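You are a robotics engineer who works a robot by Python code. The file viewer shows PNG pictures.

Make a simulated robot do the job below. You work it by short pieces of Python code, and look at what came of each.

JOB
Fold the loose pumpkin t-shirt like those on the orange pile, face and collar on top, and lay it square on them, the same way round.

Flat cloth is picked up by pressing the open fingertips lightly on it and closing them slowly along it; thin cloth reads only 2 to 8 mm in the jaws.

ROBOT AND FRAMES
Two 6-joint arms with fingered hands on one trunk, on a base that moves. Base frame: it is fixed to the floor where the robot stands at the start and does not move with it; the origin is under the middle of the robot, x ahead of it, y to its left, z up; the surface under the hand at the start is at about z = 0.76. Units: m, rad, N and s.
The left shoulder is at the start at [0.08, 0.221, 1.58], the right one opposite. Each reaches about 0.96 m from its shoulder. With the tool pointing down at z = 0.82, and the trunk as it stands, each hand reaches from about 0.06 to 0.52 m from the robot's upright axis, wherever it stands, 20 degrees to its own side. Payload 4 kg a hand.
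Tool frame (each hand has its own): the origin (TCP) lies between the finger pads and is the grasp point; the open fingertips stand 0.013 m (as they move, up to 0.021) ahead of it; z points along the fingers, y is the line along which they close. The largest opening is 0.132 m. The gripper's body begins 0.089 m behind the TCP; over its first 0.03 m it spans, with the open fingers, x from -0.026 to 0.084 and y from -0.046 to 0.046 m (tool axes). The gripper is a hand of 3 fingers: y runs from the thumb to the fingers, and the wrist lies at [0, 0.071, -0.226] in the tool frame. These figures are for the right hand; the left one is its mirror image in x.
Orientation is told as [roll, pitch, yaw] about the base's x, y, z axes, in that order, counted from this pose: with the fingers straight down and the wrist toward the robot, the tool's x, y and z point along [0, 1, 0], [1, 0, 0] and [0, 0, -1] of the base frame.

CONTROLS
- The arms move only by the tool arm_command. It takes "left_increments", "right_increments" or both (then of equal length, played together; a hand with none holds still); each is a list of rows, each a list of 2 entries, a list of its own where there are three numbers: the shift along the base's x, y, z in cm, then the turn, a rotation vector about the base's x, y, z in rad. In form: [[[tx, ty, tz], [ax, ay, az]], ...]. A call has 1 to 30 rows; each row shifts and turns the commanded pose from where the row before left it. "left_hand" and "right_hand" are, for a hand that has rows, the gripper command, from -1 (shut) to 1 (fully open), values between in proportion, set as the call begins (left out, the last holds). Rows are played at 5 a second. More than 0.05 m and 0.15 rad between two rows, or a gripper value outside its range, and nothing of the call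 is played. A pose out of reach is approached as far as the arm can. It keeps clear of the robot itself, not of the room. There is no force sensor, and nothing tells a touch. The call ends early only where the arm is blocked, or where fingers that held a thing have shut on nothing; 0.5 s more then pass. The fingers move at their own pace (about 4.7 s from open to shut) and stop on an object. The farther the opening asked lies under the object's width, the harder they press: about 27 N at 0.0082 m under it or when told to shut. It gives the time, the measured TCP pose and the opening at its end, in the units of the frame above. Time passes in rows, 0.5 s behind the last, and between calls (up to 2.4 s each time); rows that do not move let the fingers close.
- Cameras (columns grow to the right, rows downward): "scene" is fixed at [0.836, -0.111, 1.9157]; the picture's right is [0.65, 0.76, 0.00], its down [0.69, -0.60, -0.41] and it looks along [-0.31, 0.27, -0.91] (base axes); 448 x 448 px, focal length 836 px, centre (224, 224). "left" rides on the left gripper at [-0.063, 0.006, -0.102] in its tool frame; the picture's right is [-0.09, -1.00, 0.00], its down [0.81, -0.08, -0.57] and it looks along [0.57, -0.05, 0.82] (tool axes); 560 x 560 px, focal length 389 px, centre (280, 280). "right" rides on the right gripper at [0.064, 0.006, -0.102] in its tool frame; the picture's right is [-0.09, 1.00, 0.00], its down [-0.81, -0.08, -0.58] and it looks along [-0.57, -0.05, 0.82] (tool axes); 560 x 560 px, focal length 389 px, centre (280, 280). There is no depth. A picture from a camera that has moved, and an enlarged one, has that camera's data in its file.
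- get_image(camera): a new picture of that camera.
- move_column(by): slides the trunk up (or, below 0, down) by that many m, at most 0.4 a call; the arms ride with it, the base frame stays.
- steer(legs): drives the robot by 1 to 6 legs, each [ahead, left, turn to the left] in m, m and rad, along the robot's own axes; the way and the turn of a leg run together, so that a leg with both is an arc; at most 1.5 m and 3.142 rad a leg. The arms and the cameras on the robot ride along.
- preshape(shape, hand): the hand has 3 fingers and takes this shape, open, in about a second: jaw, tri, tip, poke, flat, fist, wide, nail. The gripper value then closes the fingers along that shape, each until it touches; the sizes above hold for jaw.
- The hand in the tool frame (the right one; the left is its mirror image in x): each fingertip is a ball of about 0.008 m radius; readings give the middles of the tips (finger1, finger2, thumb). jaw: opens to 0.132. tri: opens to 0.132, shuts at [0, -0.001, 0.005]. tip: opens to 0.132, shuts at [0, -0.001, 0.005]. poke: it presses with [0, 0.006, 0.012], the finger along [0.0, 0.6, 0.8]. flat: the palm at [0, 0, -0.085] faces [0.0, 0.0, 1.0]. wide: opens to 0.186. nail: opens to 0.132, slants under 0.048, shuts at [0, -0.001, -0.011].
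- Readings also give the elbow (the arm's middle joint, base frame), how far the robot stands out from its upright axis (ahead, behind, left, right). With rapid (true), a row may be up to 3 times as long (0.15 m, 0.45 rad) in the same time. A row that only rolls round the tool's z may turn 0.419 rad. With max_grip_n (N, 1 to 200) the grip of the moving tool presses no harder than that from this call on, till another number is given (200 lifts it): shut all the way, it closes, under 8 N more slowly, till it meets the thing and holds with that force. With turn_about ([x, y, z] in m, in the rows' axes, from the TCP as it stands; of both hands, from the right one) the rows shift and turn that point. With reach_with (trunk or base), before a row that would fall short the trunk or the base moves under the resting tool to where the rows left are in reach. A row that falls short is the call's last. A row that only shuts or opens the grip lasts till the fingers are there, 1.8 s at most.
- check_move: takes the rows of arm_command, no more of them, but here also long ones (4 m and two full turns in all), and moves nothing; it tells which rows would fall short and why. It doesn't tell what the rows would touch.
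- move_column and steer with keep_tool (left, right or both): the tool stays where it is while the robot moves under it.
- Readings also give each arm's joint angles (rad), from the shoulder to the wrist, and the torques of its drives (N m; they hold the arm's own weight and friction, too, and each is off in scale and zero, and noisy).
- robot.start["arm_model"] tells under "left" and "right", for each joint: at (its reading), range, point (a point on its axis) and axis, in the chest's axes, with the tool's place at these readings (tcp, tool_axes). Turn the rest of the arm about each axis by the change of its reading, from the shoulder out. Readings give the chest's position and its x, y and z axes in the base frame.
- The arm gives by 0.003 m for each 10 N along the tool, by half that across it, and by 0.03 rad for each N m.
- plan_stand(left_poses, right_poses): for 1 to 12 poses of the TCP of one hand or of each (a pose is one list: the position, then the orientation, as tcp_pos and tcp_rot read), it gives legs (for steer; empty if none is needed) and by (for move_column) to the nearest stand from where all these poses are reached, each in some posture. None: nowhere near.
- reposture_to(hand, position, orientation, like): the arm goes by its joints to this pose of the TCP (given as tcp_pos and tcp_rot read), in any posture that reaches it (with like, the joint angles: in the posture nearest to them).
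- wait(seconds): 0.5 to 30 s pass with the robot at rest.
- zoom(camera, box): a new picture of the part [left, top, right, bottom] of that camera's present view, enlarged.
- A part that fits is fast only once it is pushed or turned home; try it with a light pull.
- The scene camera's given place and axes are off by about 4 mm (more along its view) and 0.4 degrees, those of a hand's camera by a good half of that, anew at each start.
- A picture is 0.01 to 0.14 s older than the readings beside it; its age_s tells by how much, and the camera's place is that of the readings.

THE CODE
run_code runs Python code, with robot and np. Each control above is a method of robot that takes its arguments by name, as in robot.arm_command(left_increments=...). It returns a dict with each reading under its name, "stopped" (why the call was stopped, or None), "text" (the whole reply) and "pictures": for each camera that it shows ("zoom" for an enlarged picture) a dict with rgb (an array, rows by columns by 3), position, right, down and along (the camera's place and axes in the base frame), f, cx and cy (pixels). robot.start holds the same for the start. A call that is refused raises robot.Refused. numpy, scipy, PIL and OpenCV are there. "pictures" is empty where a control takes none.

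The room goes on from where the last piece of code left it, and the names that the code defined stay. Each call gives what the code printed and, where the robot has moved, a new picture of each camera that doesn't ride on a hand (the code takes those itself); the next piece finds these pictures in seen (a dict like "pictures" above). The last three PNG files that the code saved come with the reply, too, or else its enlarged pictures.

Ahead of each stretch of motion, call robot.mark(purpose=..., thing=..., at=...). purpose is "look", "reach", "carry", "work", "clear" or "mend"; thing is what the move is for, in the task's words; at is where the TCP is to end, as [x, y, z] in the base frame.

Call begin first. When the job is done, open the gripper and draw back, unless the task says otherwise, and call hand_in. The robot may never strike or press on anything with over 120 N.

Request:
begin()

```text
The code runs in /workdir/runs/start0.
t: 0.0
left_tcp_pos: [0.6004, 0.2213, 0.9577]
left_tcp_rot: [0.0, 0.002, 0.0]
left_gripper_width: 0.1318
left_shape: jaw
left_fingertips: [[-0.0121, 0.0736, 0.0046], [0.0118, 0.0744, 0.0055], [-0.0001, -0.0743, 0.0038]]
left_joint angles: [0.0, 0.691, 0.0, 0.604, 0.0, -1.991, 0.0]
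left_joint torques: [-1.63, 25.43, -0.02, 5.11, -0.12, -0.08, 0.29]
left_elbow: [0.348, 0.221, 1.315]
right_tcp_pos: [0.5646, -0.0562, 0.9589]
right_tcp_rot: [0.0, 0.0, 0.0]
right_gripper_width: 0.1318
right_shape: jaw
right_fingertips: [[0.0125, 0.0741, 0.0057], [-0.0123, 0.0742, 0.0043], [0.0, -0.0747, 0.0041]]
right_joint angles: [-0.29, 0.621, 0.0, 0.733, 0.204, -2.021, 0.314]
right_joint torques: [1.34, 23.63, -0.13, 7.6, 0.27, -0.42, 0.21]
right_elbow: [0.319, -0.15, 1.297]
trunk travel left (down, up): [-0.832, 0.008]
robot x, y, heading: [0.0015, 0.0016, -0.004]
stands out: [0.73, 0.29, 0.29, 0.31]
chest position: [0.0055, 0.0007, 1.5797]
chest axes: [[1.0, 0.0, -0.0035], [0.0, 1.0, -0.0005], [0.0035, 0.0005, 1.0]]
at 0 s; pictures: scene
```

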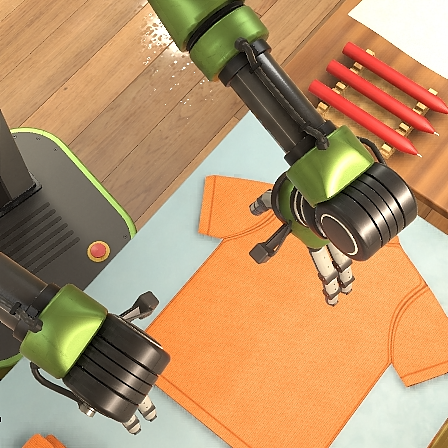

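```python
import numpy as np, cv2
from PIL import Image
print(robot.start.keys())
def save(p,name,scale=1):
    im=Image.fromarray(np.asarray(p['rgb']).astype(np.uint8))
    if scale!=1: im=im.resize((int(im.width*scale),int(im.height*scale)),Image.LANCZOS)
    im.save(name)
P={}
for c in ['scene','left','right']:
    r=robot.get_image(camera=c)
    p=r['pictures'][c]; P[c]=p
    print(c,{k:v for k,v in p.items() if k!='rgb'})
    save(p,c+'.png',2 if c=='scene' else 1.6)
print(r['text'])
print(robot.start['arm_model'])
```

```text
dict_keys(['stopped', 'text', 't', 'left_tcp_pos', 'left_tcp_rot', 'left_gripper_width', 'left_shape', 'left_fingertips', 'left_joint angles', 'left_joint torques', 'left_elbow', 'right_tcp_pos', 'right_tcp_rot', 'right_gripper_width', 'right_shape', 'right_fingertips', 'right_joint angles', 'right_joint torques', 'right_elbow', 'trunk travel left (down, up)', 'robot x, y, heading', 'stands out', 'chest position', 'chest axes', 'pictures', 'arm_model'])
scene {'position': array([ 0.836 , -0.111 ,  1.9157]), 'right': array([0.6519, 0.7583, 0.    ]), 'down': array([ 0.6923, -0.5952, -0.4079]), 'along': array([-0.3093,  0.266 , -0.913 ]), 'f': 836.0, 'cx': 224.0, 'cy': 224.0, 'age_s': 0.068}
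left {'position': array([0.6069, 0.1573, 1.0604]), 'right': array([-0.9957, -0.0932,  0.001 ]), 'down': array([-0.0757,  0.8154,  0.5739]), 'along': array([-0.0543,  0.5713, -0.8189]), 'f': 389.3, 'cx': 280.0, 'cy': 280.0, 'age_s': 0.033}
right {'position': array([0.5706, 0.0083, 1.0606]), 'right': array([ 9.957e-01, -9.260e-02, -1.000e-04]), 'down': array([-0.0756, -0.8139,  0.576 ]), 'along': array([-0.0535, -0.5735, -0.8174]), 'f': 389.3, 'cx': 280.0, 'cy': 280.0, 'age_s': 0.026}
taken
{'left': {'at': [0.00017, 0.6915, 0.0, 0.60423, 0.00035, -1.9916, 0.0], 'range': [[-1.8675, 1.8675], [-1.15192, 2.16421], [0.0, 0.0], [0.03491, 2.56563], [-2.86234, 2.86234], [-2.00713, 2.00713], [-3.00197, 3.00197]], 'point': [[0.0742, 0.2201, 0.1041], [0.0745, 0.2201, 0.0005], [0.1466, 0.2202, -0.0859], [0.3438, 0.2203, -0.2632], [0.4391, 0.2203, -0.3291], [0.6631, 0.2204, -0.3915], [0.6184, 0.2204, -0.4454]], 'axis': [[-0.0035, -0.0005, 1.0], [0.0002, -1.0, -0.0005], [0.0, 0.0, 0.0], [0.0002, -1.0, -0.0005], [-0.9634, -0.0003, 0.2682], [0.0003, -1.0, -0.0002], [0.6383, 0.0, 0.7698]], 'slides': [False, False, False, False, False, False, False], 'tcp': [0.5937, 0.2204, -0.6175], 'tool_axes': [[-0.0003, 1.0, 0.0002], [1.0, 0.0003, 0.0058], [0.0058, 0.0002, -1.0]]}, 'right': {'at': [-0.2892, 0.62204, 0.0, 0.73269, 0.20473, -2.02074, 0.31468], 'range': [[-1.8675, 1.8675], [-1.15192, 2.16421], [0.0, 0.0], [0.03491, 2.56563], [-2.86234, 2.86234], [-2.00713, 2.00713], [-3.00197, 3.00197]], 'point': [[0.0742, -0.2216, 0.1039], [0.0745, -0.2216, 0.0003], [0.1377, -0.2028, -0.0909], [0.3145, -0.1503, -0.2815], [0.4093, -0.1221, -0.3417], [0.6272, -0.0573, -0.3908], [0.5826, -0.0572, -0.4447]], 'axis': [[0.0035, 0.0005, -1.0], [0.2852, -0.9585, 0.0006], [0.0, 0.0, 0.0], [0.2852, -0.9585, 0.0006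], [0.9369, 0.2787, -0.211], [0.2382, -0.9508, -0.1981], [-0.6379, 0.0007, -0.7701]], 'slides': [False, False, False, False, False, False, False], 'tcp': [0.558, -0.0571, -0.6168], 'tool_axes': [[0.0001, 1.0, 0.0008], [1.0, -0.0001, 0.0064], [0.0064, 0.0008, -1.0]]}}
at 0 s; pictures: scene.png, left.png, right.png
```

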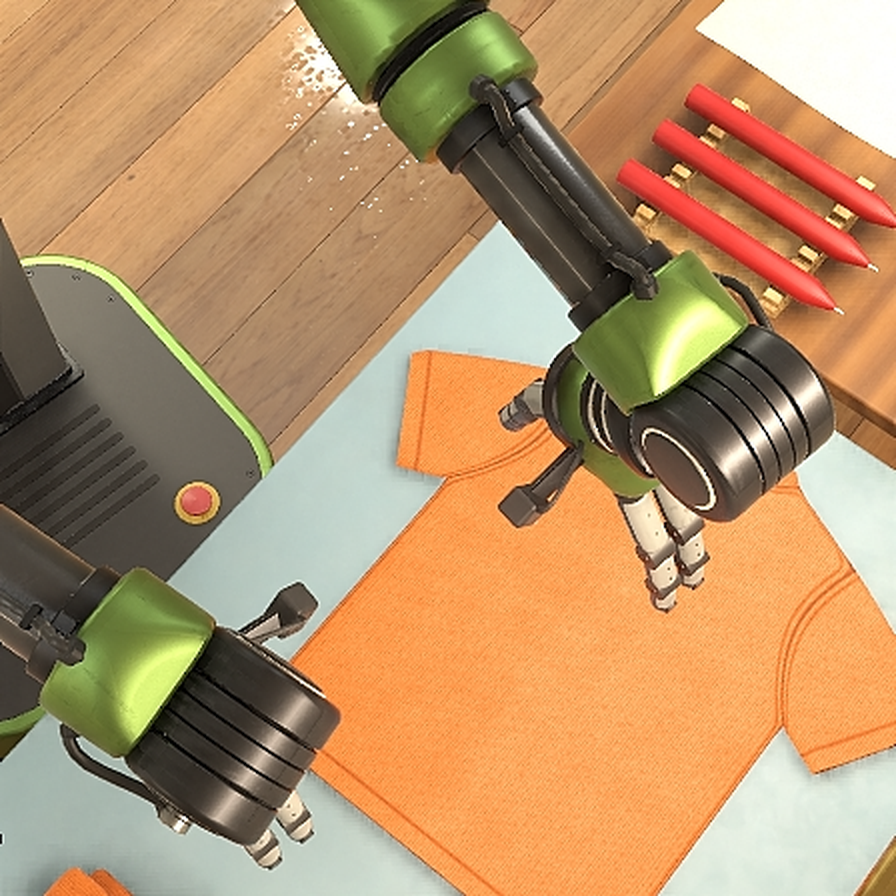

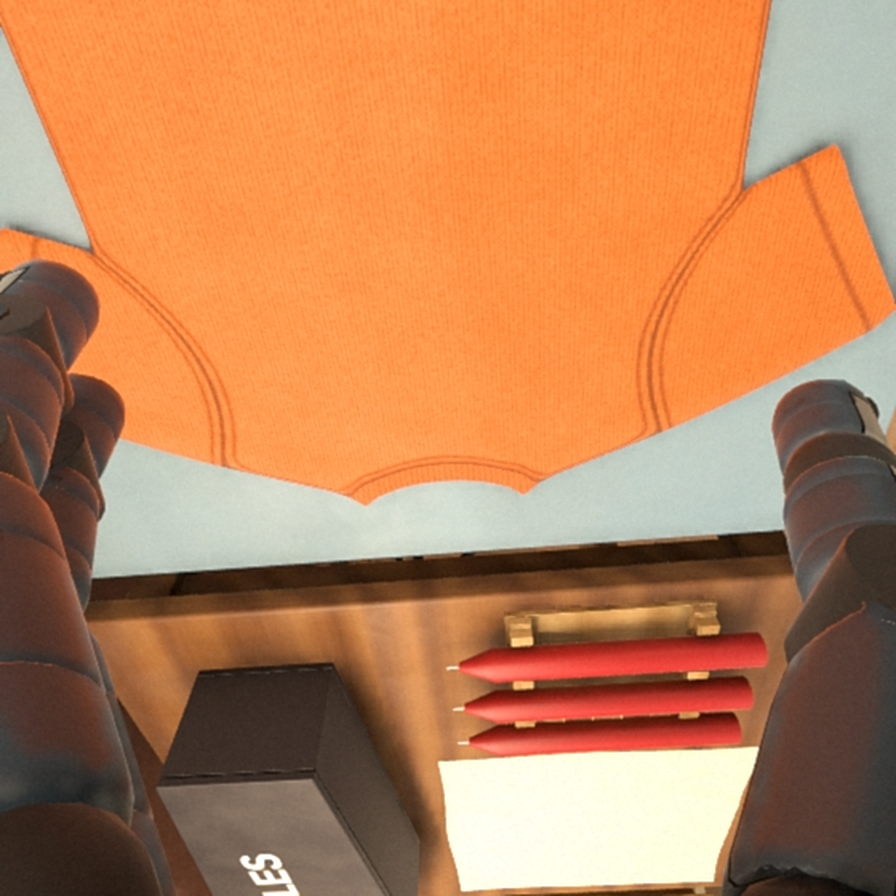

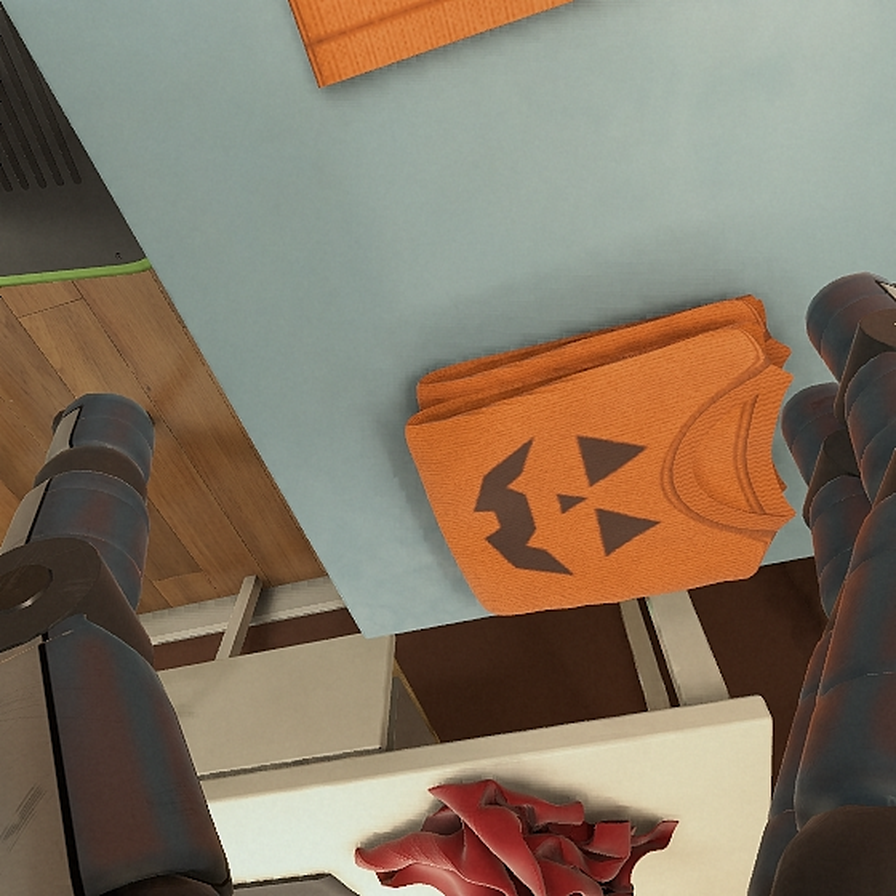

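```python
def ray(p,u,v):
    d=np.array(p['along'])+np.array(p['right'])*(u-p['cx'])/p['f']+np.array(p['down'])*(v-p['cy'])/p['f']
    return d
def bp(p,u,v,z=0.76):
    d=ray(p,u,v); o=np.array(p['position']); return o+d*(z-o[2])/d[2]
def proj(p,X):
    X=np.asarray(X,float)-np.array(p['position'])
    w=X@np.array(p['along'])
    return np.stack([p['cx']+p['f']*(X@np.array(p['right']))/w,p['cy']+p['f']*(X@np.array(p['down']))/w],-1),w
def ortho(p,z=0.76,xr=(0.25,1.0),yr=(-0.5,0.5),res=0.001,grid=0.05):
    # picture: up = +x, left = +y
    xs=np.arange(xr[1],xr[0],-res); ys=np.arange(yr[1],yr[0],-res)
    X,Y=np.meshgrid(xs,ys,indexing='ij')
    uv,w=proj(p,np.stack([X,Y,np.full_like(X,z)],-1))
    uv[w<=0.01]=-10
    im=cv2.remap(np.asarray(p['rgb']).astype(np.uint8),(uv[...,0]-0.5).astype(np.float32),(uv[...,1]-0.5).astype(np.float32),cv2.INTER_CUBIC)
    im=np.ascontiguousarray(im)
    if grid:
        ov=im.copy()
        for x in np.arange(np.ceil(xr[0]/grid)*grid,xr[1],grid):
            r=int(round((xr[1]-x)/res)); cv2.line(ov,(0,r),(im.shape[1],r),(0,0,255),1); cv2.putText(im,'%.2f'%x,(2,r-2),0,0.4,(255,255,255),1);cv2.putText(ov,'%.2f'%x,(2,r-2),0,0.4,(255,255,255),1)
        for y in np.arange(np.ceil(yr[0]/grid)*grid,yr[1],grid):
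            c=int(round((yr[1]-y)/res)); cv2.line(ov,(c,0),(c,im.shape[0]),(0,0,255),1); cv2.putText(im,'%.2f'%y,(c+2,12),0,0.4,(255,255,255),1);cv2.putText(ov,'%.2f'%y,(c+2,12),0,0.4,(255,255,255),1)
        im=cv2.addWeighted(im,0.7,ov,0.3,0)
    return im
for c in P: Image.fromarray(ortho(P[c],yr=(-0.55,0.55))).save('o_'+c+'.png')
```

```text
at 0 s; pictures: o_scene.png, o_left.png, o_right.png
```

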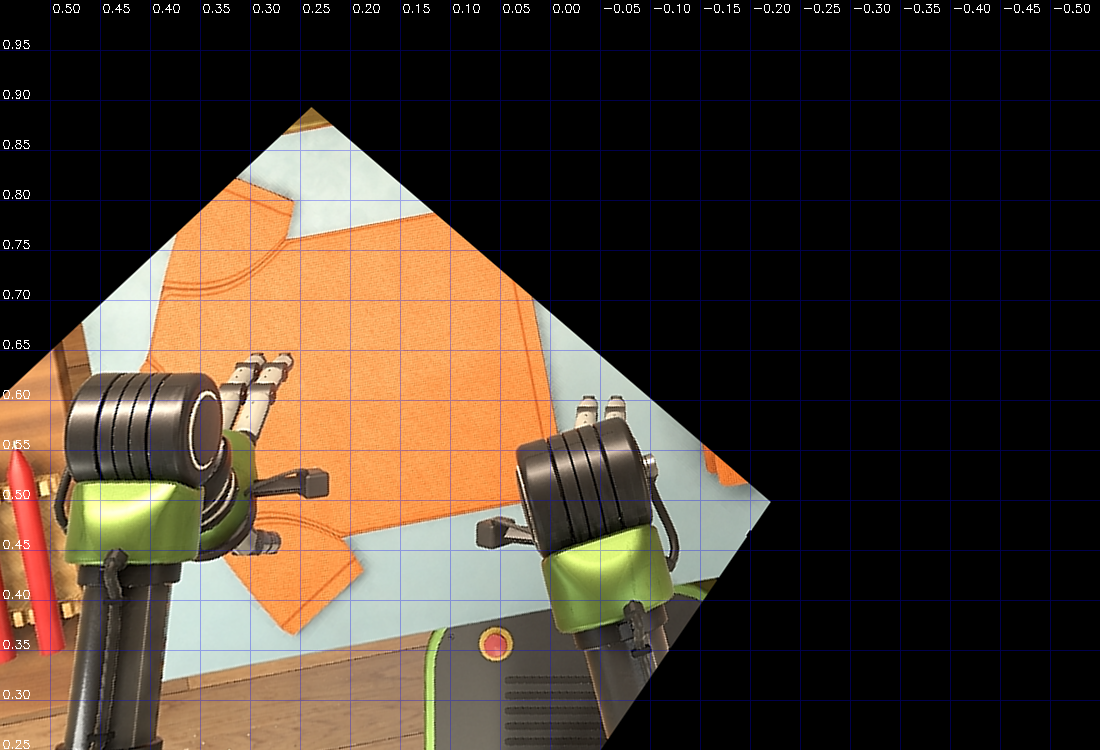

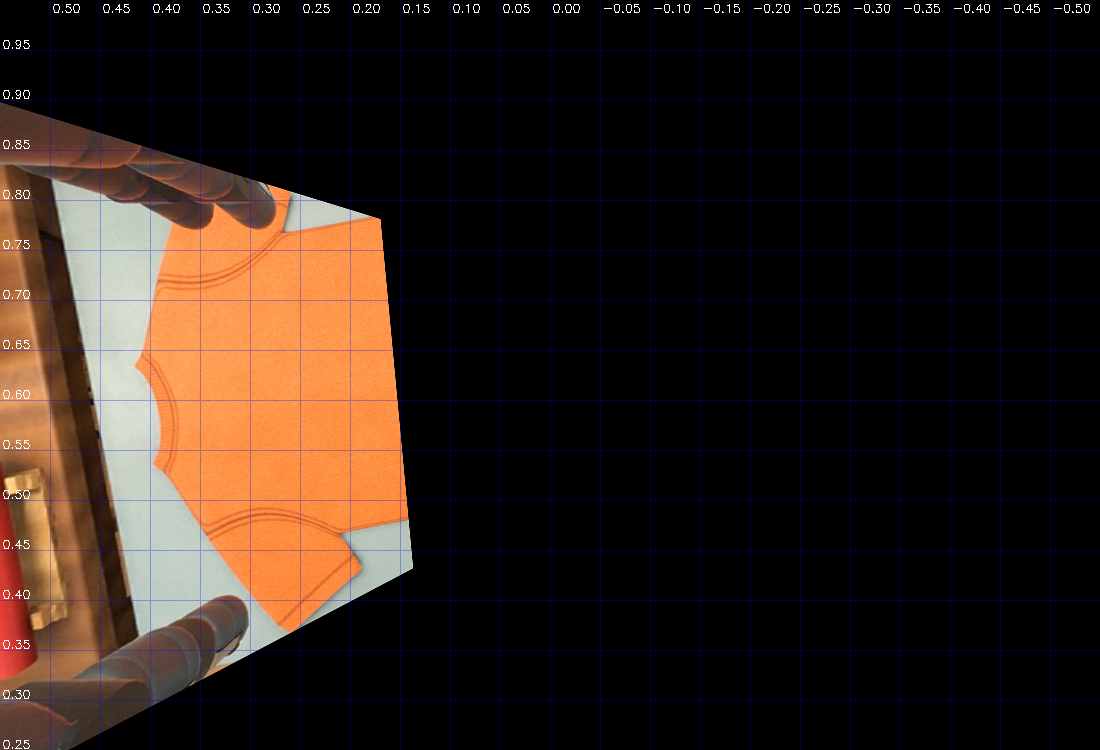

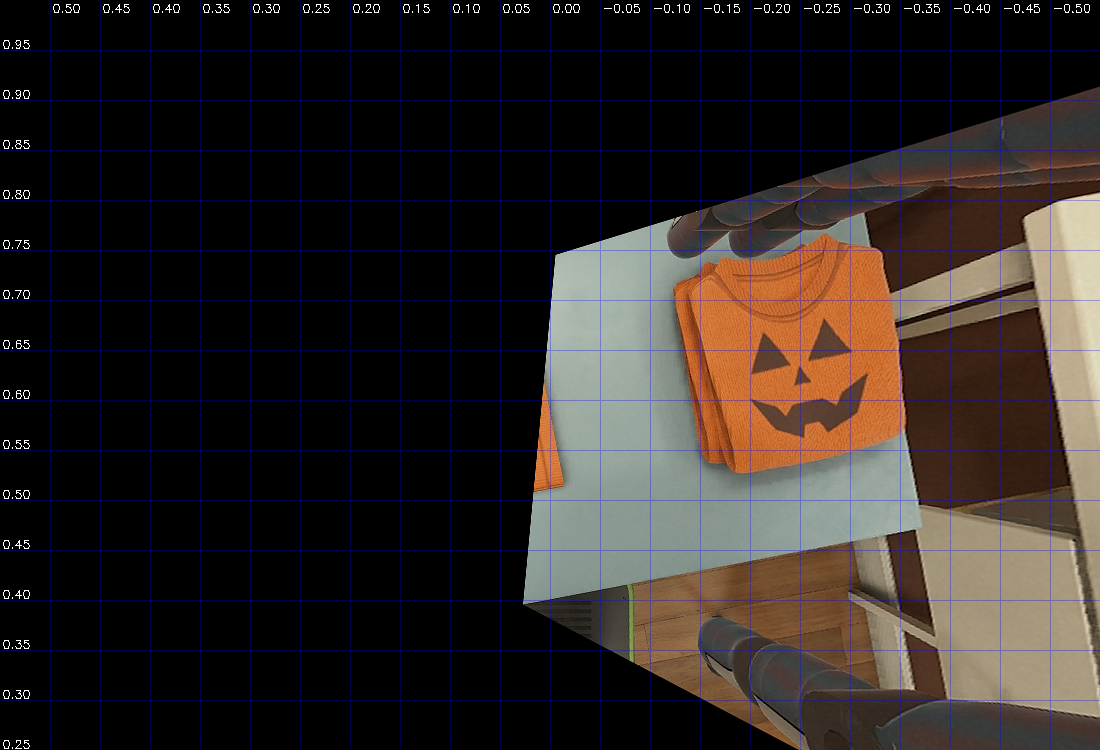

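```python
r=robot.zoom(camera='right',box=[240,165,520,405]); Z1=r['pictures']['zoom']; print(Z1['rgb'].shape,{k:v for k,v in Z1.items() if k!='rgb'}); save(Z1,'z1.png',2)
r=robot.zoom(camera='right',box=[245,205,345,305]); Z2=r['pictures']['zoom']; save(Z2,'z2.png',1.6)
r=robot.zoom(camera='scene',box=[0,374,74,448]); Z3=r['pictures']['zoom']; save(Z3,'z3.png',1.6);print(Z3['rgb'].shape,{k:v for k,v in Z3.items() if k!='rgb'})
```

```text
(560, 560, 3) {'position': array([0.5706, 0.0083, 1.0606]), 'right': array([ 9.957e-01, -9.260e-02, -1.000e-04]), 'down': array([-0.0756, -0.8139,  0.576 ]), 'along': array([-0.0535, -0.5735, -0.8174]), 'f': 778.5, 'cx': 80.0, 'cy': 270.0, 'age_s': 0.026}
(448, 448, 3) {'position': array([ 0.836 , -0.111 ,  1.9157]), 'right': array([0.6519, 0.7583, 0.    ]), 'down': array([ 0.6923, -0.5952, -0.4079]), 'along': array([-0.3093,  0.266 , -0.913 ]), 'f': 5061.1, 'cx': 1356.1, 'cy': -908.1, 'age_s': 0.068}
at 0 s; pictures: z1.png, z2.png, z3.png
```

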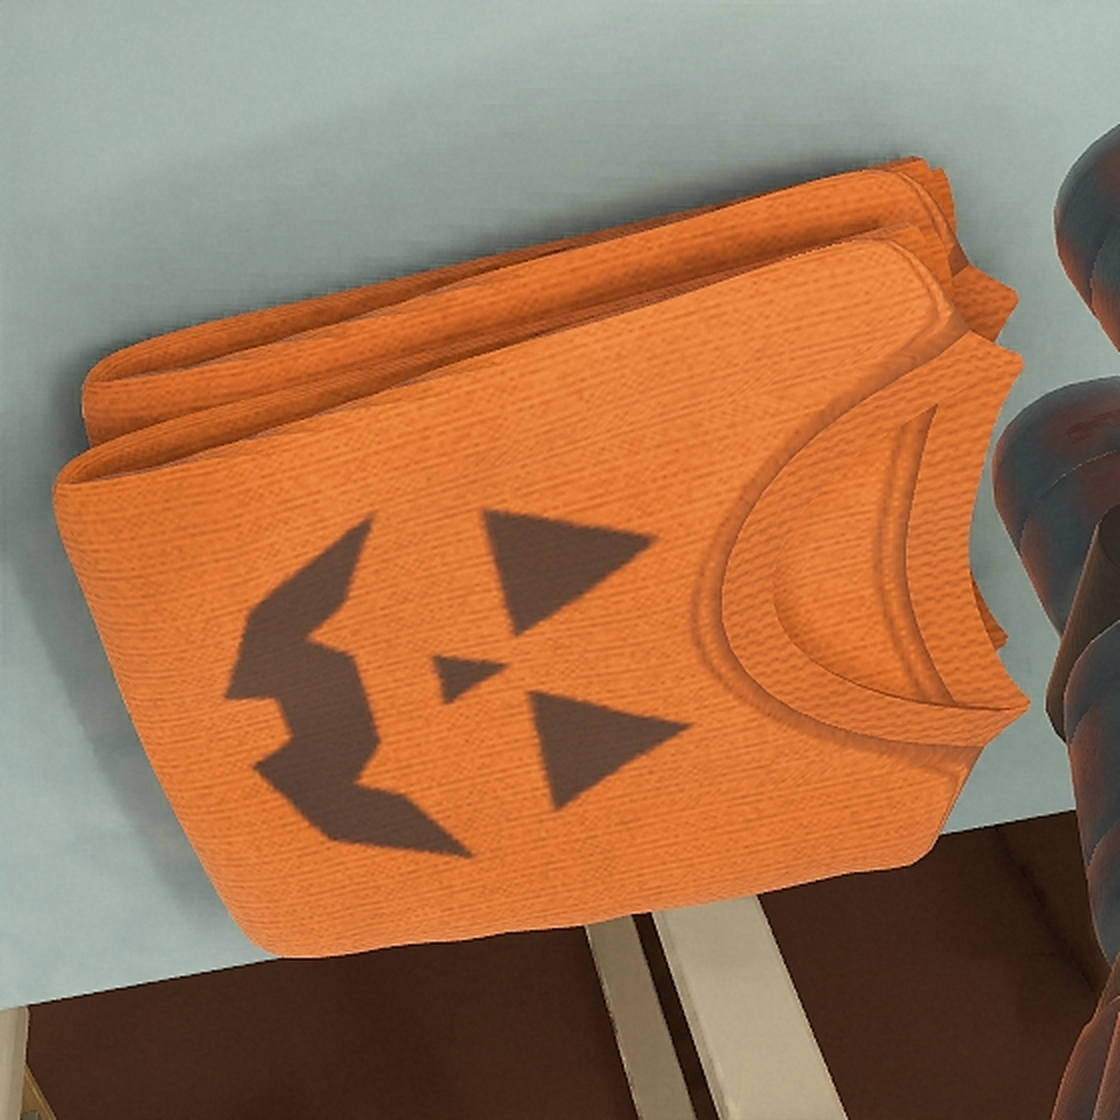

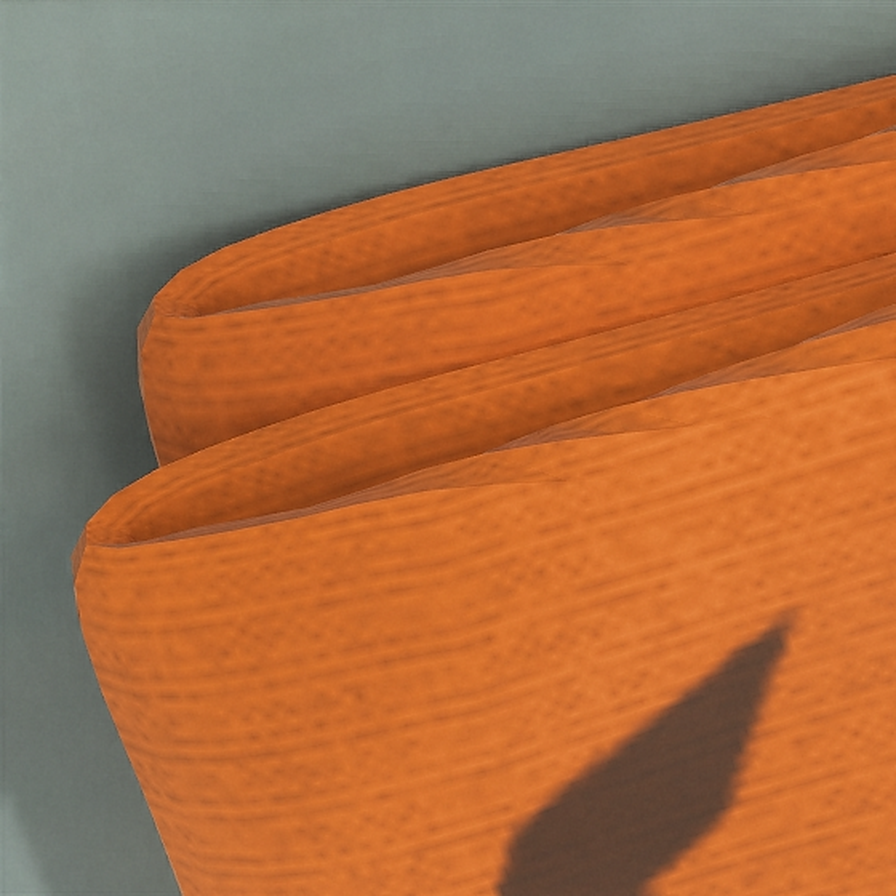

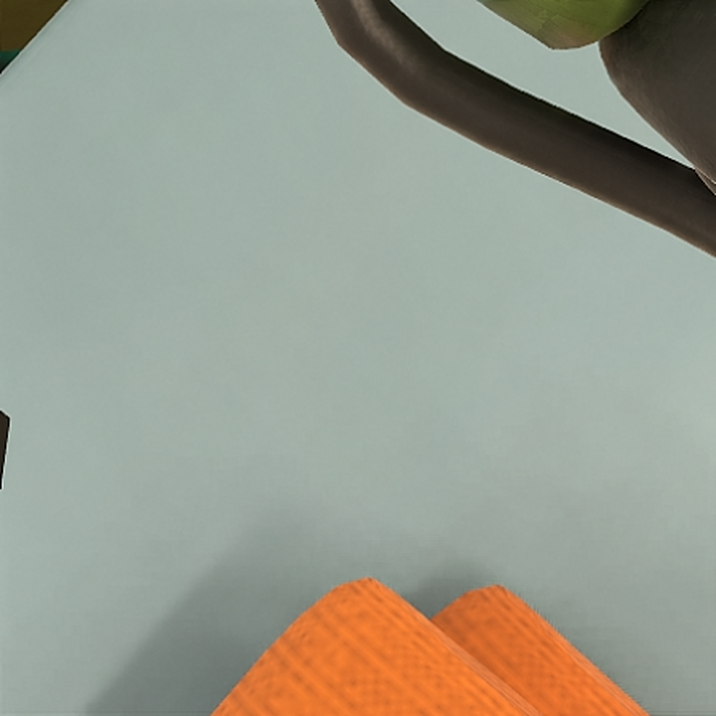

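```python
def tri(obs):
    A=np.zeros((3,3));b=np.zeros(3)
    for p,u,v in obs:
        d=ray(p,u,v);d/=np.linalg.norm(d);M=np.eye(3)-np.outer(d,d);A+=M;b+=M@np.array(p['position'])
    X=np.linalg.solve(A,b)
    res=[]
    for p,u,v in obs:
        d=ray(p,u,v);d/=np.linalg.norm(d);M=np.eye(3)-np.outer(d,d);res.append(np.linalg.norm(M@(X-p['position'])))
    return X,np.round(res,4)
np.set_printoptions(precision=4,suppress=True,linewidth=150)
print(tri([(Z2,85/1.6,535/1.6),(Z3,368/1.6,580/1.6)]))
print(tri([(Z2,150/1.6,305/1.6),(Z3,495/1.6,588/1.6)]))
S=P['scene'];L=P['left'];R=P['right']
# shirt points
print('near sleeve lower corner',tri([(S,398/2,464/2),(L,836/1.6,144/1.6)]))
print('near armpit',tri([(S,446/2,478/2),(L,745/1.6,188/1.6)]))
print('far armpit',tri([(S,782/2,727/2),(L,93/1.6,251/1.6)]))
print('far sleeve lower',tri([(S,814/2,773/2),(L,5/1.6,228/1.6)]))
for z in (0.76,0.78,0.79,0.80,0.81):
    print(z)
    pts={'nl':(55,490),'nr':(270,958),'fr':(920,862),'fl':(890,238),'cl':(1022,358),'cr':(1030,705)}
    W={k:bp(Z1,u/2,v/2,z) for k,(u,v) in pts.items()}
    print(W)
    print('collar',np.linalg.norm(W['cl']-W['cr']),'w near',np.linalg.norm(W['nl']-W['nr']),'w far',np.linalg.norm(W['fl']-W['fr']))
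print('loose collar',np.linalg.norm(bp(L,366/1.6,505/1.6)-bp(L,526/1.6,493/1.6)))
```

```text
(array([ 0.5286, -0.1679,  0.7868]), array([0.0044, 0.0044]))
(array([ 0.5353, -0.1559,  0.7661]), array([0.0045, 0.0045]))
near sleeve lower corner (array([0.4275, 0.1901, 0.752 ]), array([0.0005, 0.0005]))
near armpit (array([0.4554, 0.2142, 0.7386]), array([0.0002, 0.0002]))
far armpit (array([0.7618, 0.2616, 0.7715]), array([0.0014, 0.0014]))
far sleeve lower (array([0.799 , 0.2549, 0.7715]), array([0.0011, 0.0011]))
0.76
{'nl': array([ 0.5281, -0.1863,  0.76  ]), 'nr': array([ 0.569 , -0.3539,  0.76  ]), 'fr': array([ 0.7501, -0.3305,  0.76  ]), 'fl': array([ 0.7091, -0.1402,  0.76  ]), 'cl': array([ 0.7427, -0.1716,  0.76  ]), 'cr': array([ 0.7673, -0.2744,  0.76  ])}
collar 0.10569965810236912 w near 0.17251563055659458 w far 0.19463409509917498
0.78
{'nl': array([ 0.5309, -0.1733,  0.78  ]), 'nr': array([ 0.5691, -0.3298,  0.78  ]), 'fr': array([ 0.7381, -0.3079,  0.78  ]), 'fl': array([ 0.6999, -0.1303,  0.78  ]), 'cl': array([ 0.7313, -0.1597,  0.78  ]), 'cr': array([ 0.7542, -0.2556,  0.78  ])}
collar 0.09866707938630989 w near 0.16103754469121898 w far 0.18168438817308222
0.79
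{'nl': array([ 0.5323, -0.1669,  0.79  ]), 'nr': array([ 0.5692, -0.3177,  0.79  ]), 'fr': array([ 0.7321, -0.2967,  0.79  ]), 'fl': array([ 0.6952, -0.1254,  0.79  ]), 'cl': array([ 0.7255, -0.1537,  0.79  ]), 'cr': array([ 0.7476, -0.2462,  0.79  ])}
collar 0.09515079002828036 w near 0.15529850175853122 w far 0.1752095347100358
0.8
{'nl': array([ 0.5337, -0.1604,  0.8   ]), 'nr': array([ 0.5692, -0.3057,  0.8   ]), 'fr': array([ 0.7262, -0.2854,  0.8   ]), 'fl': array([ 0.6906, -0.1204,  0.8   ]), 'cl': array([ 0.7198, -0.1477,  0.8   ]), 'cr': array([ 0.7411, -0.2368,  0.8   ])}
collar 0.09163450067025074 w near 0.1495594588258434 w far 0.16873468124698937
0.81
{'nl': array([ 0.5352, -0.1539,  0.81  ]), 'nr': array([ 0.5693, -0.2936,  0.81  ]), 'fr': array([ 0.7202, -0.2741,  0.81  ]), 'fl': array([ 0.686 , -0.1155,  0.81  ]), 'cl': array([ 0.7141, -0.1417,  0.81  ]), 'cr': array([ 0.7345, -0.2274,  0.81  ])}
collar 0.08811821131222113 w near 0.14382041589315564 w far 0.16225982778394296
loose collar 0.10045542714548657
at 0 s; pictures: none, as the robot has not moved
```

```python
for z in (0.15,0.2,0.25,0.3,0.35):
    print(z,[bp(S,u/2,v/2,z)[:2] for u,v in [(40,258),(100,275),(180,355),(255,432),(272,465),(0,735)]], bp(R,80/1.6,272/1.6,z)[:2])
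# table edges
print('near edge scene',[bp(S,u/2,v/2)[:2] for u,v in [(503,221),(272,472),(0,766)]])
print('near edge right',[bp(R,u/1.6,v/1.6)[:2] for u,v in [(2,3),(150,262),(365,637)]])
print('right edge',[bp(R,u/1.6,v/1.6)[:2] for u,v in [(365,637),(812,557)]])
print('left edge',[bp(L,u/1.6,v/1.6)[:2] for u,v in [(95,579),(783,531)]])
print('far edge',[bp(S,u/2,v/2)[:2] for u,v in [(896,837),(853,896)]])
pts={'col_far':(366,505),'col_near':(526,493),'sh_far':(222,466),'sh_near':(660,432),'pit_far':(93,251),'pit_near':(745,188),'slv_near_low':(836,144),'slv_near_up':(896,318),'slv_far_low':(5,228),'side_near':(771,0),'side_far':(0,22)}
W={k:bp(L,u/1.6,v/1.6) for k,(u,v) in pts.items()}
W['hem_near']=bp(R,320/1.6,88/1.6); W['hem_mid']=bp(R,574/1.6,0); W['side_near2']=bp(R,289/1.6,0)
for k in W: print(k,W[k])
for a,b in [('col_near','col_far'),('sh_near','sh_far'),('pit_near','pit_far'),('hem_near','hem_mid'),('hem_near','pit_near')]:
    d=W[b]-W[a]; print(a,b,np.linalg.norm(d),np.degrees(np.arctan2(d[1],d[0])))
```

```text
0.15 [array([-0.2785,  0.1917]), array([-0.2115,  0.2332]), array([-0.061 ,  0.2411]), array([0.0762, 0.2467]), array([0.122 , 0.2358]), array([ 0.1801, -0.1817])] [-0.0058 -0.26  ]
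0.2 [array([-0.247 ,  0.1832]), array([-0.1819,  0.2235]), array([-0.0356,  0.2312]), array([0.0978, 0.2366]), array([0.1422, 0.226 ]), array([ 0.1987, -0.1797])] [ 0.0258 -0.2453]
0.25 [array([-0.2154,  0.1746]), array([-0.1522,  0.2137]), array([-0.0102,  0.2212]), array([0.1193, 0.2264]), array([0.1624, 0.2161]), array([ 0.2173, -0.1777])] [ 0.0575 -0.2306]
0.3 [array([-0.1839,  0.166 ]), array([-0.1225,  0.204 ]), array([0.0152, 0.2112]), array([0.1408, 0.2163]), array([0.1826, 0.2063]), array([ 0.2359, -0.1757])] [ 0.0891 -0.2158]
0.35 [array([-0.1523,  0.1575]), array([-0.0929,  0.1942]), array([0.0406, 0.2013]), array([0.1623, 0.2062]), array([0.2029, 0.1965]), array([ 0.2544, -0.1737])] [ 0.1208 -0.2011]
near edge scene [array([0.3214, 0.39  ]), array([0.3732, 0.1124]), array([ 0.425 , -0.1698])]
near edge right [array([0.3963, 0.0265]), array([ 0.4165, -0.0786]), array([ 0.4728, -0.3697])]
right edge [array([ 0.4728, -0.3697]), array([ 0.7867, -0.3147])]
left edge [array([0.8193, 0.4993]), array([0.364 , 0.4123])]
far edge [array([0.8663, 0.2682]), array([0.8746, 0.2171])]
col_far [0.6343 0.4152 0.76  ]
col_near [0.5356 0.3963 0.76  ]
sh_far [0.721  0.3926 0.76  ]
sh_near [0.4659 0.3443 0.76  ]
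pit_far [0.7681 0.2673 0.76  ]
pit_near [0.4656 0.2103 0.76  ]
slv_near_low [0.4325 0.1888 0.76  ]
slv_near_up [0.3652 0.2643 0.76  ]
slv_far_low [0.8069 0.26   0.76  ]
side_near [0.481  0.1418 0.76  ]
side_far [0.7838 0.1773 0.76  ]
hem_near [ 0.5146 -0.0137  0.76  ]
hem_mid [0.62   0.0066 0.76  ]
side_near2 [0.5088 0.017  0.76  ]
col_near col_far 0.10045542714548657 10.848282234406447
sh_near sh_far 0.25964137576936763 10.72480316912647
pit_near pit_far 0.30777691569312676 10.680940978172849
hem_near hem_mid 0.10734006999884974 10.901088829535723
hem_near pit_near 0.2292044828089248 102.32279622856733
at 0 s; pictures: none, as the robot has not moved
```

```python
from scipy.spatial.transform import Rotation as Rot
from scipy.optimize import least_squares
TH=np.radians(10.75)
EA=np.array([np.cos(TH),np.sin(TH),0]);EB=np.array([-np.sin(TH),np.cos(TH),0]);EZ=np.array([0,0,1.])
def T(a,b,z): return a*EA+b*EB+z*EZ
def AB(X): X=np.asarray(X); return np.stack([X@EA,X@EB,X@EZ],-1)
for k in W: print(k,AB(W[k]))
print('scene');
for k,(u,v) in {'slv_near_up':(413,351),'slv_near_low':(398,464),'pit_near':(446,478),'pit_far':(782,727),'slv_far_low':(814,773),'sh_far':(852,570),'hem':(465,895),'hem2':(312,768),'side_n':(291,661),'side_f':(655,895)}.items(): print(k,AB(bp(S,u/2,v/2,0.763)))
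print('pile',{k:AB(bp(Z1,u/2,v/2,0.785)) for k,(u,v) in {'nl':(55,490),'nr':(270,958),'fr':(920,862),'fl':(890,238),'cl':(1022,358),'cr':(1030,705)}.items()})
R0=np.array([[0,1,0],[1,0,0],[0,0,-1.]]).T
def rotm(rpy): return Rot.from_euler('xyz',rpy).as_matrix()@R0
def rpy_of(M): return Rot.from_matrix(M@R0.T).as_euler('xyz')
AM=robot.start['arm_model']
def fk(h,q):
    m=AM[h]; Rm=np.eye(3); t=np.zeros(3); pts=[]
    for i in range(7):
        ax=np.array(m['axis'][i]); p=np.array(m['point'][i]); pts.append(Rm@p+t)
        if np.linalg.norm(ax)<0.5: continue
        Ri=Rot.from_rotvec(ax/np.linalg.norm(ax)*(q[i]-m['at'][i])).as_matrix()
        t=Rm@(p-Ri@p)+t; Rm=Rm@Ri
    return Rm@np.array(m['tcp'])+t, Rm@np.array(m['tool_axes']).T, np.array(pts)
IDX=[0,1,3,4,5,6]
def ik(h,pos,M,stand,q0=None):
    # stand: x,y,heading,chest z
    Rc=Rot.from_euler('z',stand[2]).as_matrix(); c=np.array([stand[0],stand[1],stand[3]])+Rc@np.array([0.004,0,0])
    p=Rc.T@(pos-c); Mc=Rc.T@M
    m=AM[h]; lo=np.array([m['range'][i][0] for i in IDX]); hi=np.array([m['range'][i][1] for i in IDX])
    if q0 is None: q0=np.array(m['at'])
    def full(x): q=np.zeros(7); q[IDX]=x; return q
    def f(x):
        a,b,_=fk(h,full(x)); return np.r_[a-p,0.2*Rot.from_matrix(b@Mc.T).as_rotvec()]
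    s=least_squares(f,np.clip(np.array(q0)[IDX],lo+1e-3,hi-1e-3),bounds=(lo,hi),xtol=1e-7,ftol=1e-7)
    q=full(s.x); pts=fk(h,q)[2]@Rc.T+c
    return q,np.linalg.norm(s.fun),pts
def stand_ab(a,b,dh,z): p=T(a,b,0); return (p[0],p[1],TH+dh,z)
def tool(yaw,pitch=0,roll=0): # yaw about z from table heading; then world tilts about table axes: pitch>0 fingers point away (+a), roll>0 fingers point to +b
    return Rot.from_rotvec(EA*np.radians(roll)).as_matrix()@Rot.from_rotvec(-EB*np.radians(pitch)).as_matrix()@rotm([0,0,TH+np.radians(yaw)])
print(tool(0,20)[:,2],tool(0,0,20)[:,2])
for cz in (1.45,1.4,1.35,1.3,1.25):
  st=stand_ab(0.17,0.04,0,cz); print('chest',cz)
  for h,a,b,z in [('left',0.44,0.15,0.78),('left',0.87,0.15,0.78),('left',0.75,0.15,0.93),('left',0.58,0.15,0.94),('right',0.52,-0.09,0.78),('right',0.79,-0.09,0.78),('right',0.72,-0.09,0.85)]:
    q,e,pts=ik(h,T(a,b,z),tool(0),st); print('  ',h,a,b,z,round(e,4),np.round(q,2),'elbow z',round(pts[3][2],2))
```

```text
col_far [0.7006 0.2897 0.76  ]
col_near [0.6001 0.2895 0.76  ]
sh_far [0.7815 0.2512 0.76  ]
sh_near [0.5219 0.2513 0.76  ]
pit_far [0.8045 0.1193 0.76  ]
pit_near [0.4967 0.1197 0.76  ]
slv_near_low [0.4602 0.1048 0.76  ]
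slv_near_up [0.4081 0.1915 0.76  ]
slv_far_low [0.8412 0.105  0.76  ]
side_near [0.499  0.0496 0.76  ]
side_far [0.8031 0.028  0.76  ]
hem_near [ 0.503  -0.1094  0.76  ]
hem_mid [ 0.6103 -0.1091  0.76  ]
side_near2 [ 0.503  -0.0782  0.76  ]
scene
slv_near_up [0.4071 0.1853 0.763 ]
slv_near_low [0.4584 0.1041 0.763 ]
pit_near [0.4938 0.1176 0.763 ]
pit_far [0.797  0.1162 0.763 ]
slv_far_low [0.8326 0.1029 0.763 ]
sh_far [0.7715 0.2456 0.763 ]
hem [ 0.6944 -0.1133  0.763 ]
hem2 [ 0.5576 -0.1118  0.763 ]
side_n [ 0.4958 -0.0625  0.763 ]
side_f [ 0.7946 -0.0334  0.763 ]
pile {'nl': array([ 0.4906, -0.2663,  0.785 ]), 'nr': array([ 0.4988, -0.4242,  0.785 ]), 'fr': array([ 0.6658, -0.4341,  0.785 ]), 'fl': array([ 0.6615, -0.2557,  0.785 ]), 'cl': array([ 0.6864, -0.2898,  0.785 ]), 'cr': array([ 0.6909, -0.3866,  0.785 ])}
[ 0.336   0.0638 -0.9397] [-0.0638  0.336  -0.9397]
chest 1.45
   left 0.44 0.15 0.78 0.0182 [-0.42 -0.29  0.    1.74  0.29 -2.01  0.48] elbow z 1.08
   left 0.87 0.15 0.78 0.0742 [-0.16  0.87  0.    0.21  0.1  -1.51  0.13] elbow z 1.24
   left 0.75 0.15 0.93 0.0422 [-0.19  1.09  0.    0.03  0.13 -1.97  0.19] elbow z 1.31
   left 0.58 0.15 0.94 0.1495 [-0.29  0.93  0.    0.03  0.19 -2.01  0.33] elbow z 1.26
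   right 0.52 -0.09 0.78 0.0286 [-0.28 -0.13  0.    1.58  0.2  -2.01  0.33] elbow z 1.07
   right 0.79 -0.09 0.78 0.0277 [-0.15  0.83  0.    0.21  0.1  -1.64  0.13] elbow z 1.23
   right 0.72 -0.09 0.85 0.0338 [-0.17  0.74  0.    0.48  0.12 -2.01  0.18] elbow z 1.2
chest 1.4
   left 0.44 0.15 0.78 0.0403 [-0.45 -0.38  0.    1.94  0.31 -2.01  0.55] elbow z 1.04
   left 0.87 0.15 0.78 0.0557 [-0.16  0.93  0.    0.21  0.1  -1.64  0.14] elbow z 1.21
   left 0.75 0.15 0.93 0.0605 [-0.19  1.14  0.    0.03  0.14 -2.01  0.21] elbow z 1.28
   left 0.58 0.15 0.94 0.1813 [-0.31  0.98  0.    0.03  0.21 -2.01  0.42] elbow z 1.23
   right 0.52 -0.09 0.78 0.0537 [-0.29 -0.22  0.    1.8   0.21 -2.01  0.37] elbow z 1.03
   right 0.79 -0.09 0.78 0.0087 [-0.15  0.9   0.    0.21  0.1  -1.77  0.14] elbow z 1.2
   right 0.72 -0.09 0.85 0.0517 [-0.17  1.03  0.    0.03  0.11 -1.95  0.16] elbow z 1.24
chest 1.35
   left 0.44 0.15 0.78 0.1823 [-0.41  0.72  0.    0.03  0.27 -2.01  0.4 ] elbow z 1.09
   left 0.87 0.15 0.78 0.0395 [-0.16  1.    0.    0.21  0.11 -1.76  0.15] elbow z 1.18
   left 0.75 0.15 0.93 0.0873 [-0.2   1.19  0.    0.03  0.14 -2.01  0.25] elbow z 1.25
   left 0.58 0.15 0.94 0.2138 [-0.33  1.04  0.    0.03  0.23 -2.01  0.53] elbow z 1.19
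   right 0.52 -0.09 0.78 0.0762 [-0.31 -0.3   0.    1.99  0.22 -2.01  0.41] elbow z 0.98
   right 0.79 -0.09 0.78 0.0048 [-0.15  0.84  0.    0.46  0.11 -2.01  0.16] elbow z 1.13
   right 0.72 -0.09 0.85 0.0697 [-0.17  1.08  0.    0.03  0.12 -2.01  0.18] elbow z 1.21
chest 1.3
   left 0.44 0.15 0.78 0.2142 [-0.46  0.76  0.    0.03  0.29 -2.01  0.52] elbow z 1.06
   left 0.87 0.15 0.78 0.0256 [-0.16  1.06  0.    0.21  0.11 -1.87  0.16] elbow z 1.15
   left 0.75 0.15 0.93 0.1155 [-0.21  1.25  0.    0.03  0.15 -2.01  0.29] elbow z 1.22
   left 0.58 0.15 0.94 0.2455 [-0.36  1.11  0.    0.03  0.26 -2.01  0.66] elbow z 1.17
   right 0.52 -0.09 0.78 0.1801 [-0.29  0.85  0.    0.03  0.19 -2.01  0.34] elbow z 1.08
   right 0.79 -0.09 0.78 0.0212 [-0.15  1.11  0.    0.03  0.1  -1.92  0.14] elbow z 1.17
   right 0.72 -0.09 0.85 0.0962 [-0.18  1.13  0.    0.03  0.12 -2.01  0.21] elbow z 1.18
chest 1.25
   left 0.44 0.15 0.78 0.2485 [-0.51  0.81  0.    0.03  0.32 -2.01  0.68] elbow z 1.02
   left 0.87 0.15 0.78 0.0139 [-0.16  1.13  0.    0.21  0.11 -1.98  0.17] elbow z 1.13
   left 0.75 0.15 0.93 0.1427 [-0.21  1.31  0.    0.03  0.17 -2.01  0.35] elbow z 1.19
   left 0.58 0.15 0.94 0.2753 [-0.38  1.18  0.    0.03  0.29 -2.01  0.81] elbow z 1.14
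   right 0.52 -0.09 0.78 0.2139 [-0.32  0.89  0.    0.03  0.21 -2.01  0.44] elbow z 1.05
   right 0.79 -0.09 0.78 0.0348 [-0.15  1.17  0.    0.03  0.1  -2.01  0.16] elbow z 1.14
   right 0.72 -0.09 0.85 0.1254 [-0.18  1.19  0.    0.03  0.13 -2.01  0.26] elbow z 1.15
at 0 s; pictures: none, as the robot has not moved
```

```python
def _rod(ax,an):
    ax=np.asarray(ax)/np.linalg.norm(ax);K=np.array([[0,-ax[2],ax[1]],[ax[2],0,-ax[0]],[-ax[1],ax[0],0]]);return np.eye(3)+np.sin(an)*K+(1-np.cos(an))*K@K
def aik(h,pos,M,stand):
    m=AM['left']; sg=1 if h=='left' else -1
    Rc=_rod([0,0,1],stand[2]); c=np.array([stand[0],stand[1],stand[3]])+Rc@np.array([0.004,0,0])
    p=Rc.T@(pos-c); Mc=Rc.T@M
    if sg<0:
        Fy=np.diag([1,-1,1.]); p=Fy@p; Mc=Fy@Mc@np.diag([-1,1,1.])
    w=p+Mc@np.array([0,0.0707,-0.2256]); s=np.array([0.0745,0.2208,0.0005]); d=w-s
    q1=np.arctan2(d[1],d[0]); r=np.hypot(d[0],d[1]); D=np.hypot(r,d[2]); L1,L2=0.3769,0.3441
    if D>L1+L2-1e-4: return None
    el=np.pi-np.arccos((L1**2+L2**2-D*D)/(2*L1*L2)); g=np.arctan2(r,-d[2]); u=g-np.arccos((L1**2+D*D-L2**2)/(2*L1*D)); f=u+el
    q2=u-(np.arctan2(0.2693,0.2637)-0.6915); q4=el-(np.arctan2(0.3193,0.1283)-np.arctan2(0.2693,0.2637))+0.6042
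    Rr=_rod([0,0,1],q1)@_rod([0,-1,0],(q2-0.6915)+(q4-0.6042))
    a5=Rr@np.array([-0.9634,0,0.2682]); a6=Rr@np.array([0,-1,0.]); a7h=np.array([0.6383,0,0.7698])
    a7=Mc@(np.array(m['tool_axes'])@a7h)
    ang=np.arccos(np.clip(a5@a7,-1,1)); sols=[]
    for s6 in (-1,1):
        q6=s6*ang
        v=Rr@_rod([0,-1,0],q6+1.9916)@a7h
        v1=v-a5*(v@a5); v2=a7-a5*(a7@a5)
        q5=np.arctan2(np.cross(v1,v2)@a5,v1@v2)
        R6=_rod(a5,q5)@Rr@_rod([0,-1,0],q6+1.9916)
        R7=R6.T@Mc@np.array(m['tool_axes'])
        q7=Rot.from_matrix(R7).as_rotvec()@a7h
        sols.append(np.array([q1,q2,0,q4,q5,q6,q7]))
    e=s+L1*np.array([np.sin(u)*np.cos(q1),np.sin(u)*np.sin(q1),-np.cos(u)])
    if sg<0: e=e*[1,-1,1]; w=w*[1,-1,1]
    return sols,Rc@e+c,Rc@w+c
RG=np.array(AM['left']['range'])
def okq(q,mg=0.02): 
    return all(RG[i,0]+mg<=q[i]<=RG[i,1]-mg for i in IDX) and q[3]>0.35
st0=(0.0015,0.0016,-0.004,1.5797)
print(aik('left',np.array([0.6004,0.2213,0.9577]),rotm([0,0,0]),st0))
print(aik('right',np.array([0.5646,-0.0562,0.9589]),rotm([0,0,0]),st0))
for cz in (1.58,1.5,1.42,1.34,1.26):
  print('chest',cz)
  for yaw in (0,45,90,135,170,-45,-90,-135,-170):
    out=[]
    for z in (0.78,0.86,0.94):
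      ok=[]
      for a in np.arange(0.15,0.95,0.01):
        r=aik('left',T(a,0.15,z),tool(yaw),stand_ab(0,0,0,cz))
        if r and okq(r[0][0]): ok.append(a)
      out.append('%.2f-%.2f(%d)'%(min(ok),max(ok),len(ok)) if ok else 'none')
    print('   yaw',yaw,out)
```

```text
([array([ 0.0027,  0.7172,  0.    ,  0.5409,  0.0009, -1.9598,  0.001 ]), array([ 0.0027,  0.7172,  0.    ,  0.5409, -3.1407,  1.9598, -3.1406])], array([0.3569, 0.2217, 1.3235]), array([0.6711, 0.2213, 1.1833]))
([array([-0.2896,  0.6469,  0.    ,  0.6739,  0.2   , -1.9946,  0.304 ]), array([-0.2896,  0.6469,  0.    ,  0.6739, -2.9416,  1.9946, -2.8376])], array([ 0.326 , -0.147 ,  1.3048]), array([ 0.6353, -0.0562,  1.1845]))
chest 1.58
   yaw 0 ['0.15-0.43(29)', '0.15-0.52(23)', '0.57-0.59(3)']
   yaw 45 ['0.15-0.46(32)', '0.15-0.55(41)', '0.15-0.61(31)']
   yaw 90 ['0.15-0.51(37)', '0.15-0.60(46)', '0.15-0.66(52)']
   yaw 135 ['0.16-0.56(41)', '0.16-0.65(50)', '0.16-0.71(56)']
   yaw 170 ['0.15-0.38(24)', '0.15-0.36(22)', '0.15-0.34(20)']
   yaw -45 ['0.15-0.44(30)', '0.15-0.53(39)', '0.55-0.60(6)']
   yaw -90 ['0.15-0.48(34)', '0.15-0.58(44)', '0.21-0.64(44)']
   yaw -135 ['0.15-0.54(40)', '0.15-0.63(49)', '0.15-0.70(56)']
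   yaw -170 ['0.15-0.57(43)', '0.15-0.66(52)', '0.15-0.72(58)']
chest 1.5
   yaw 0 ['0.15-0.52(23)', '0.57-0.59(3)', '0.64-0.64(1)']
   yaw 45 ['0.15-0.55(41)', '0.15-0.61(31)', '0.15-0.66(6)']
   yaw 90 ['0.15-0.60(46)', '0.15-0.66(52)', '0.15-0.71(57)']
   yaw 135 ['0.16-0.65(50)', '0.16-0.71(56)', '0.16-0.76(61)']
   yaw 170 ['0.15-0.36(22)', '0.15-0.34(20)', '0.15-0.32(18)']
   yaw -45 ['0.15-0.53(39)', '0.55-0.60(6)', '0.64-0.65(2)']
   yaw -90 ['0.15-0.58(44)', '0.21-0.64(44)', '0.44-0.69(26)']
   yaw -135 ['0.15-0.63(49)', '0.15-0.70(56)', '0.15-0.75(61)']
   yaw -170 ['0.15-0.66(52)', '0.15-0.72(58)', '0.15-0.77(63)']
chest 1.42
   yaw 0 ['0.57-0.59(3)', '0.64-0.64(1)', 'none']
   yaw 45 ['0.15-0.61(31)', '0.15-0.66(6)', '0.69-0.70(2)']
   yaw 90 ['0.15-0.66(52)', '0.15-0.71(57)', '0.21-0.75(55)']
   yaw 135 ['0.16-0.71(56)', '0.16-0.76(61)', '0.26-0.80(55)']
   yaw 170 ['0.15-0.34(20)', '0.15-0.32(18)', '0.27-0.31(5)']
   yaw -45 ['0.55-0.60(6)', '0.64-0.65(2)', '0.69-0.69(1)']
   yaw -90 ['0.21-0.64(44)', '0.44-0.69(26)', '0.59-0.73(15)']
   yaw -135 ['0.15-0.70(56)', '0.15-0.75(61)', '0.20-0.79(60)']
   yaw -170 ['0.15-0.72(58)', '0.15-0.77(63)', '0.25-0.81(57)']
chest 1.34
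   yaw 0 ['0.64-0.64(1)', 'none', 'none']
   yaw 45 ['0.15-0.66(6)', '0.69-0.70(2)', 'none']
   yaw 90 ['0.15-0.71(57)', '0.21-0.75(55)', '0.59-0.77(19)']
   yaw 135 ['0.16-0.76(61)', '0.26-0.80(55)', '0.36-0.82(47)']
   yaw 170 ['0.15-0.32(18)', '0.27-0.31(5)', 'none']
   yaw -45 ['0.64-0.65(2)', '0.69-0.69(1)', 'none']
   yaw -90 ['0.44-0.69(26)', '0.59-0.73(15)', '0.68-0.76(9)']
   yaw -135 ['0.15-0.75(61)', '0.20-0.79(60)', '0.32-0.81(50)']
   yaw -170 ['0.15-0.77(63)', '0.25-0.81(57)', '0.36-0.84(49)']
chest 1.26
   yaw 0 ['none', 'none', 'none']
   yaw 45 ['0.69-0.70(2)', 'none', 'none']
   yaw 90 ['0.21-0.75(55)', '0.59-0.77(19)', '0.68-0.79(12)']
   yaw 135 ['0.26-0.80(55)', '0.36-0.82(47)', '0.42-0.84(43)']
   yaw 170 ['0.27-0.31(5)', 'none', 'none']
   yaw -45 ['0.69-0.69(1)', 'none', 'none']
   yaw -90 ['0.59-0.73(15)', '0.68-0.76(9)', '0.73-0.77(5)']
   yaw -135 ['0.20-0.79(60)', '0.32-0.81(50)', '0.53-0.83(31)']
   yaw -170 ['0.25-0.81(57)', '0.36-0.84(49)', '0.41-0.85(45)']
at 0 s; pictures: none, as the robot has not moved
```

```python
def orthoT(p,z=0.763,ar=(0.36,0.94),br=(-0.48,0.38),res=0.001,grid=0.05):
    As=np.arange(ar[1],ar[0],-res); Bs=np.arange(br[1],br[0],-res)
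    A,B=np.meshgrid(As,Bs,indexing='ij')
    X=A[...,None]*EA+B[...,None]*EB+z*EZ
    uv,w=proj(p,X); uv[w<=0.01]=-10
    im=np.ascontiguousarray(cv2.remap(np.asarray(p['rgb']).astype(np.uint8),(uv[...,0]-0.5).astype(np.float32),(uv[...,1]-0.5).astype(np.float32),cv2.INTER_CUBIC))
    if grid:
        ov=im.copy()
        for x in np.arange(np.ceil(ar[0]/grid)*grid,ar[1],grid):
            r=int(round((ar[1]-x)/res)); cv2.line(ov,(0,r),(im.shape[1],r),(0,0,255),1)
            for I in (im,ov): cv2.putText(I,'%.2f'%x,(2,r-2),0,0.4,(255,255,255),1)
        for y in np.arange(np.ceil(br[0]/grid)*grid,br[1],grid):
            c=int(round((br[1]-y)/res)); cv2.line(ov,(c,0),(c,im.shape[0]),(0,0,255),1)
            for I in (im,ov): cv2.putText(I,'%.2f'%y,(c+2,12),0,0.4,(255,255,255),1)
        im=cv2.addWeighted(im,0.7,ov,0.3,0)
    return im
Image.fromarray(orthoT(Z1,0.785,(0.45,0.73),(-0.48,-0.20),0.0003,0.02)).save('pile.png')
r=robot.zoom(camera='right',box=[420,170,520,270]); save(r['pictures']['zoom'],'z2.png',1.6)
r=robot.zoom(camera='left',box=[440,70,560,190]); save(r['pictures']['zoom'],'z3.png',1.6)
```

```text
at 0 s; pictures: pile.png, z2.png, z3.png
```

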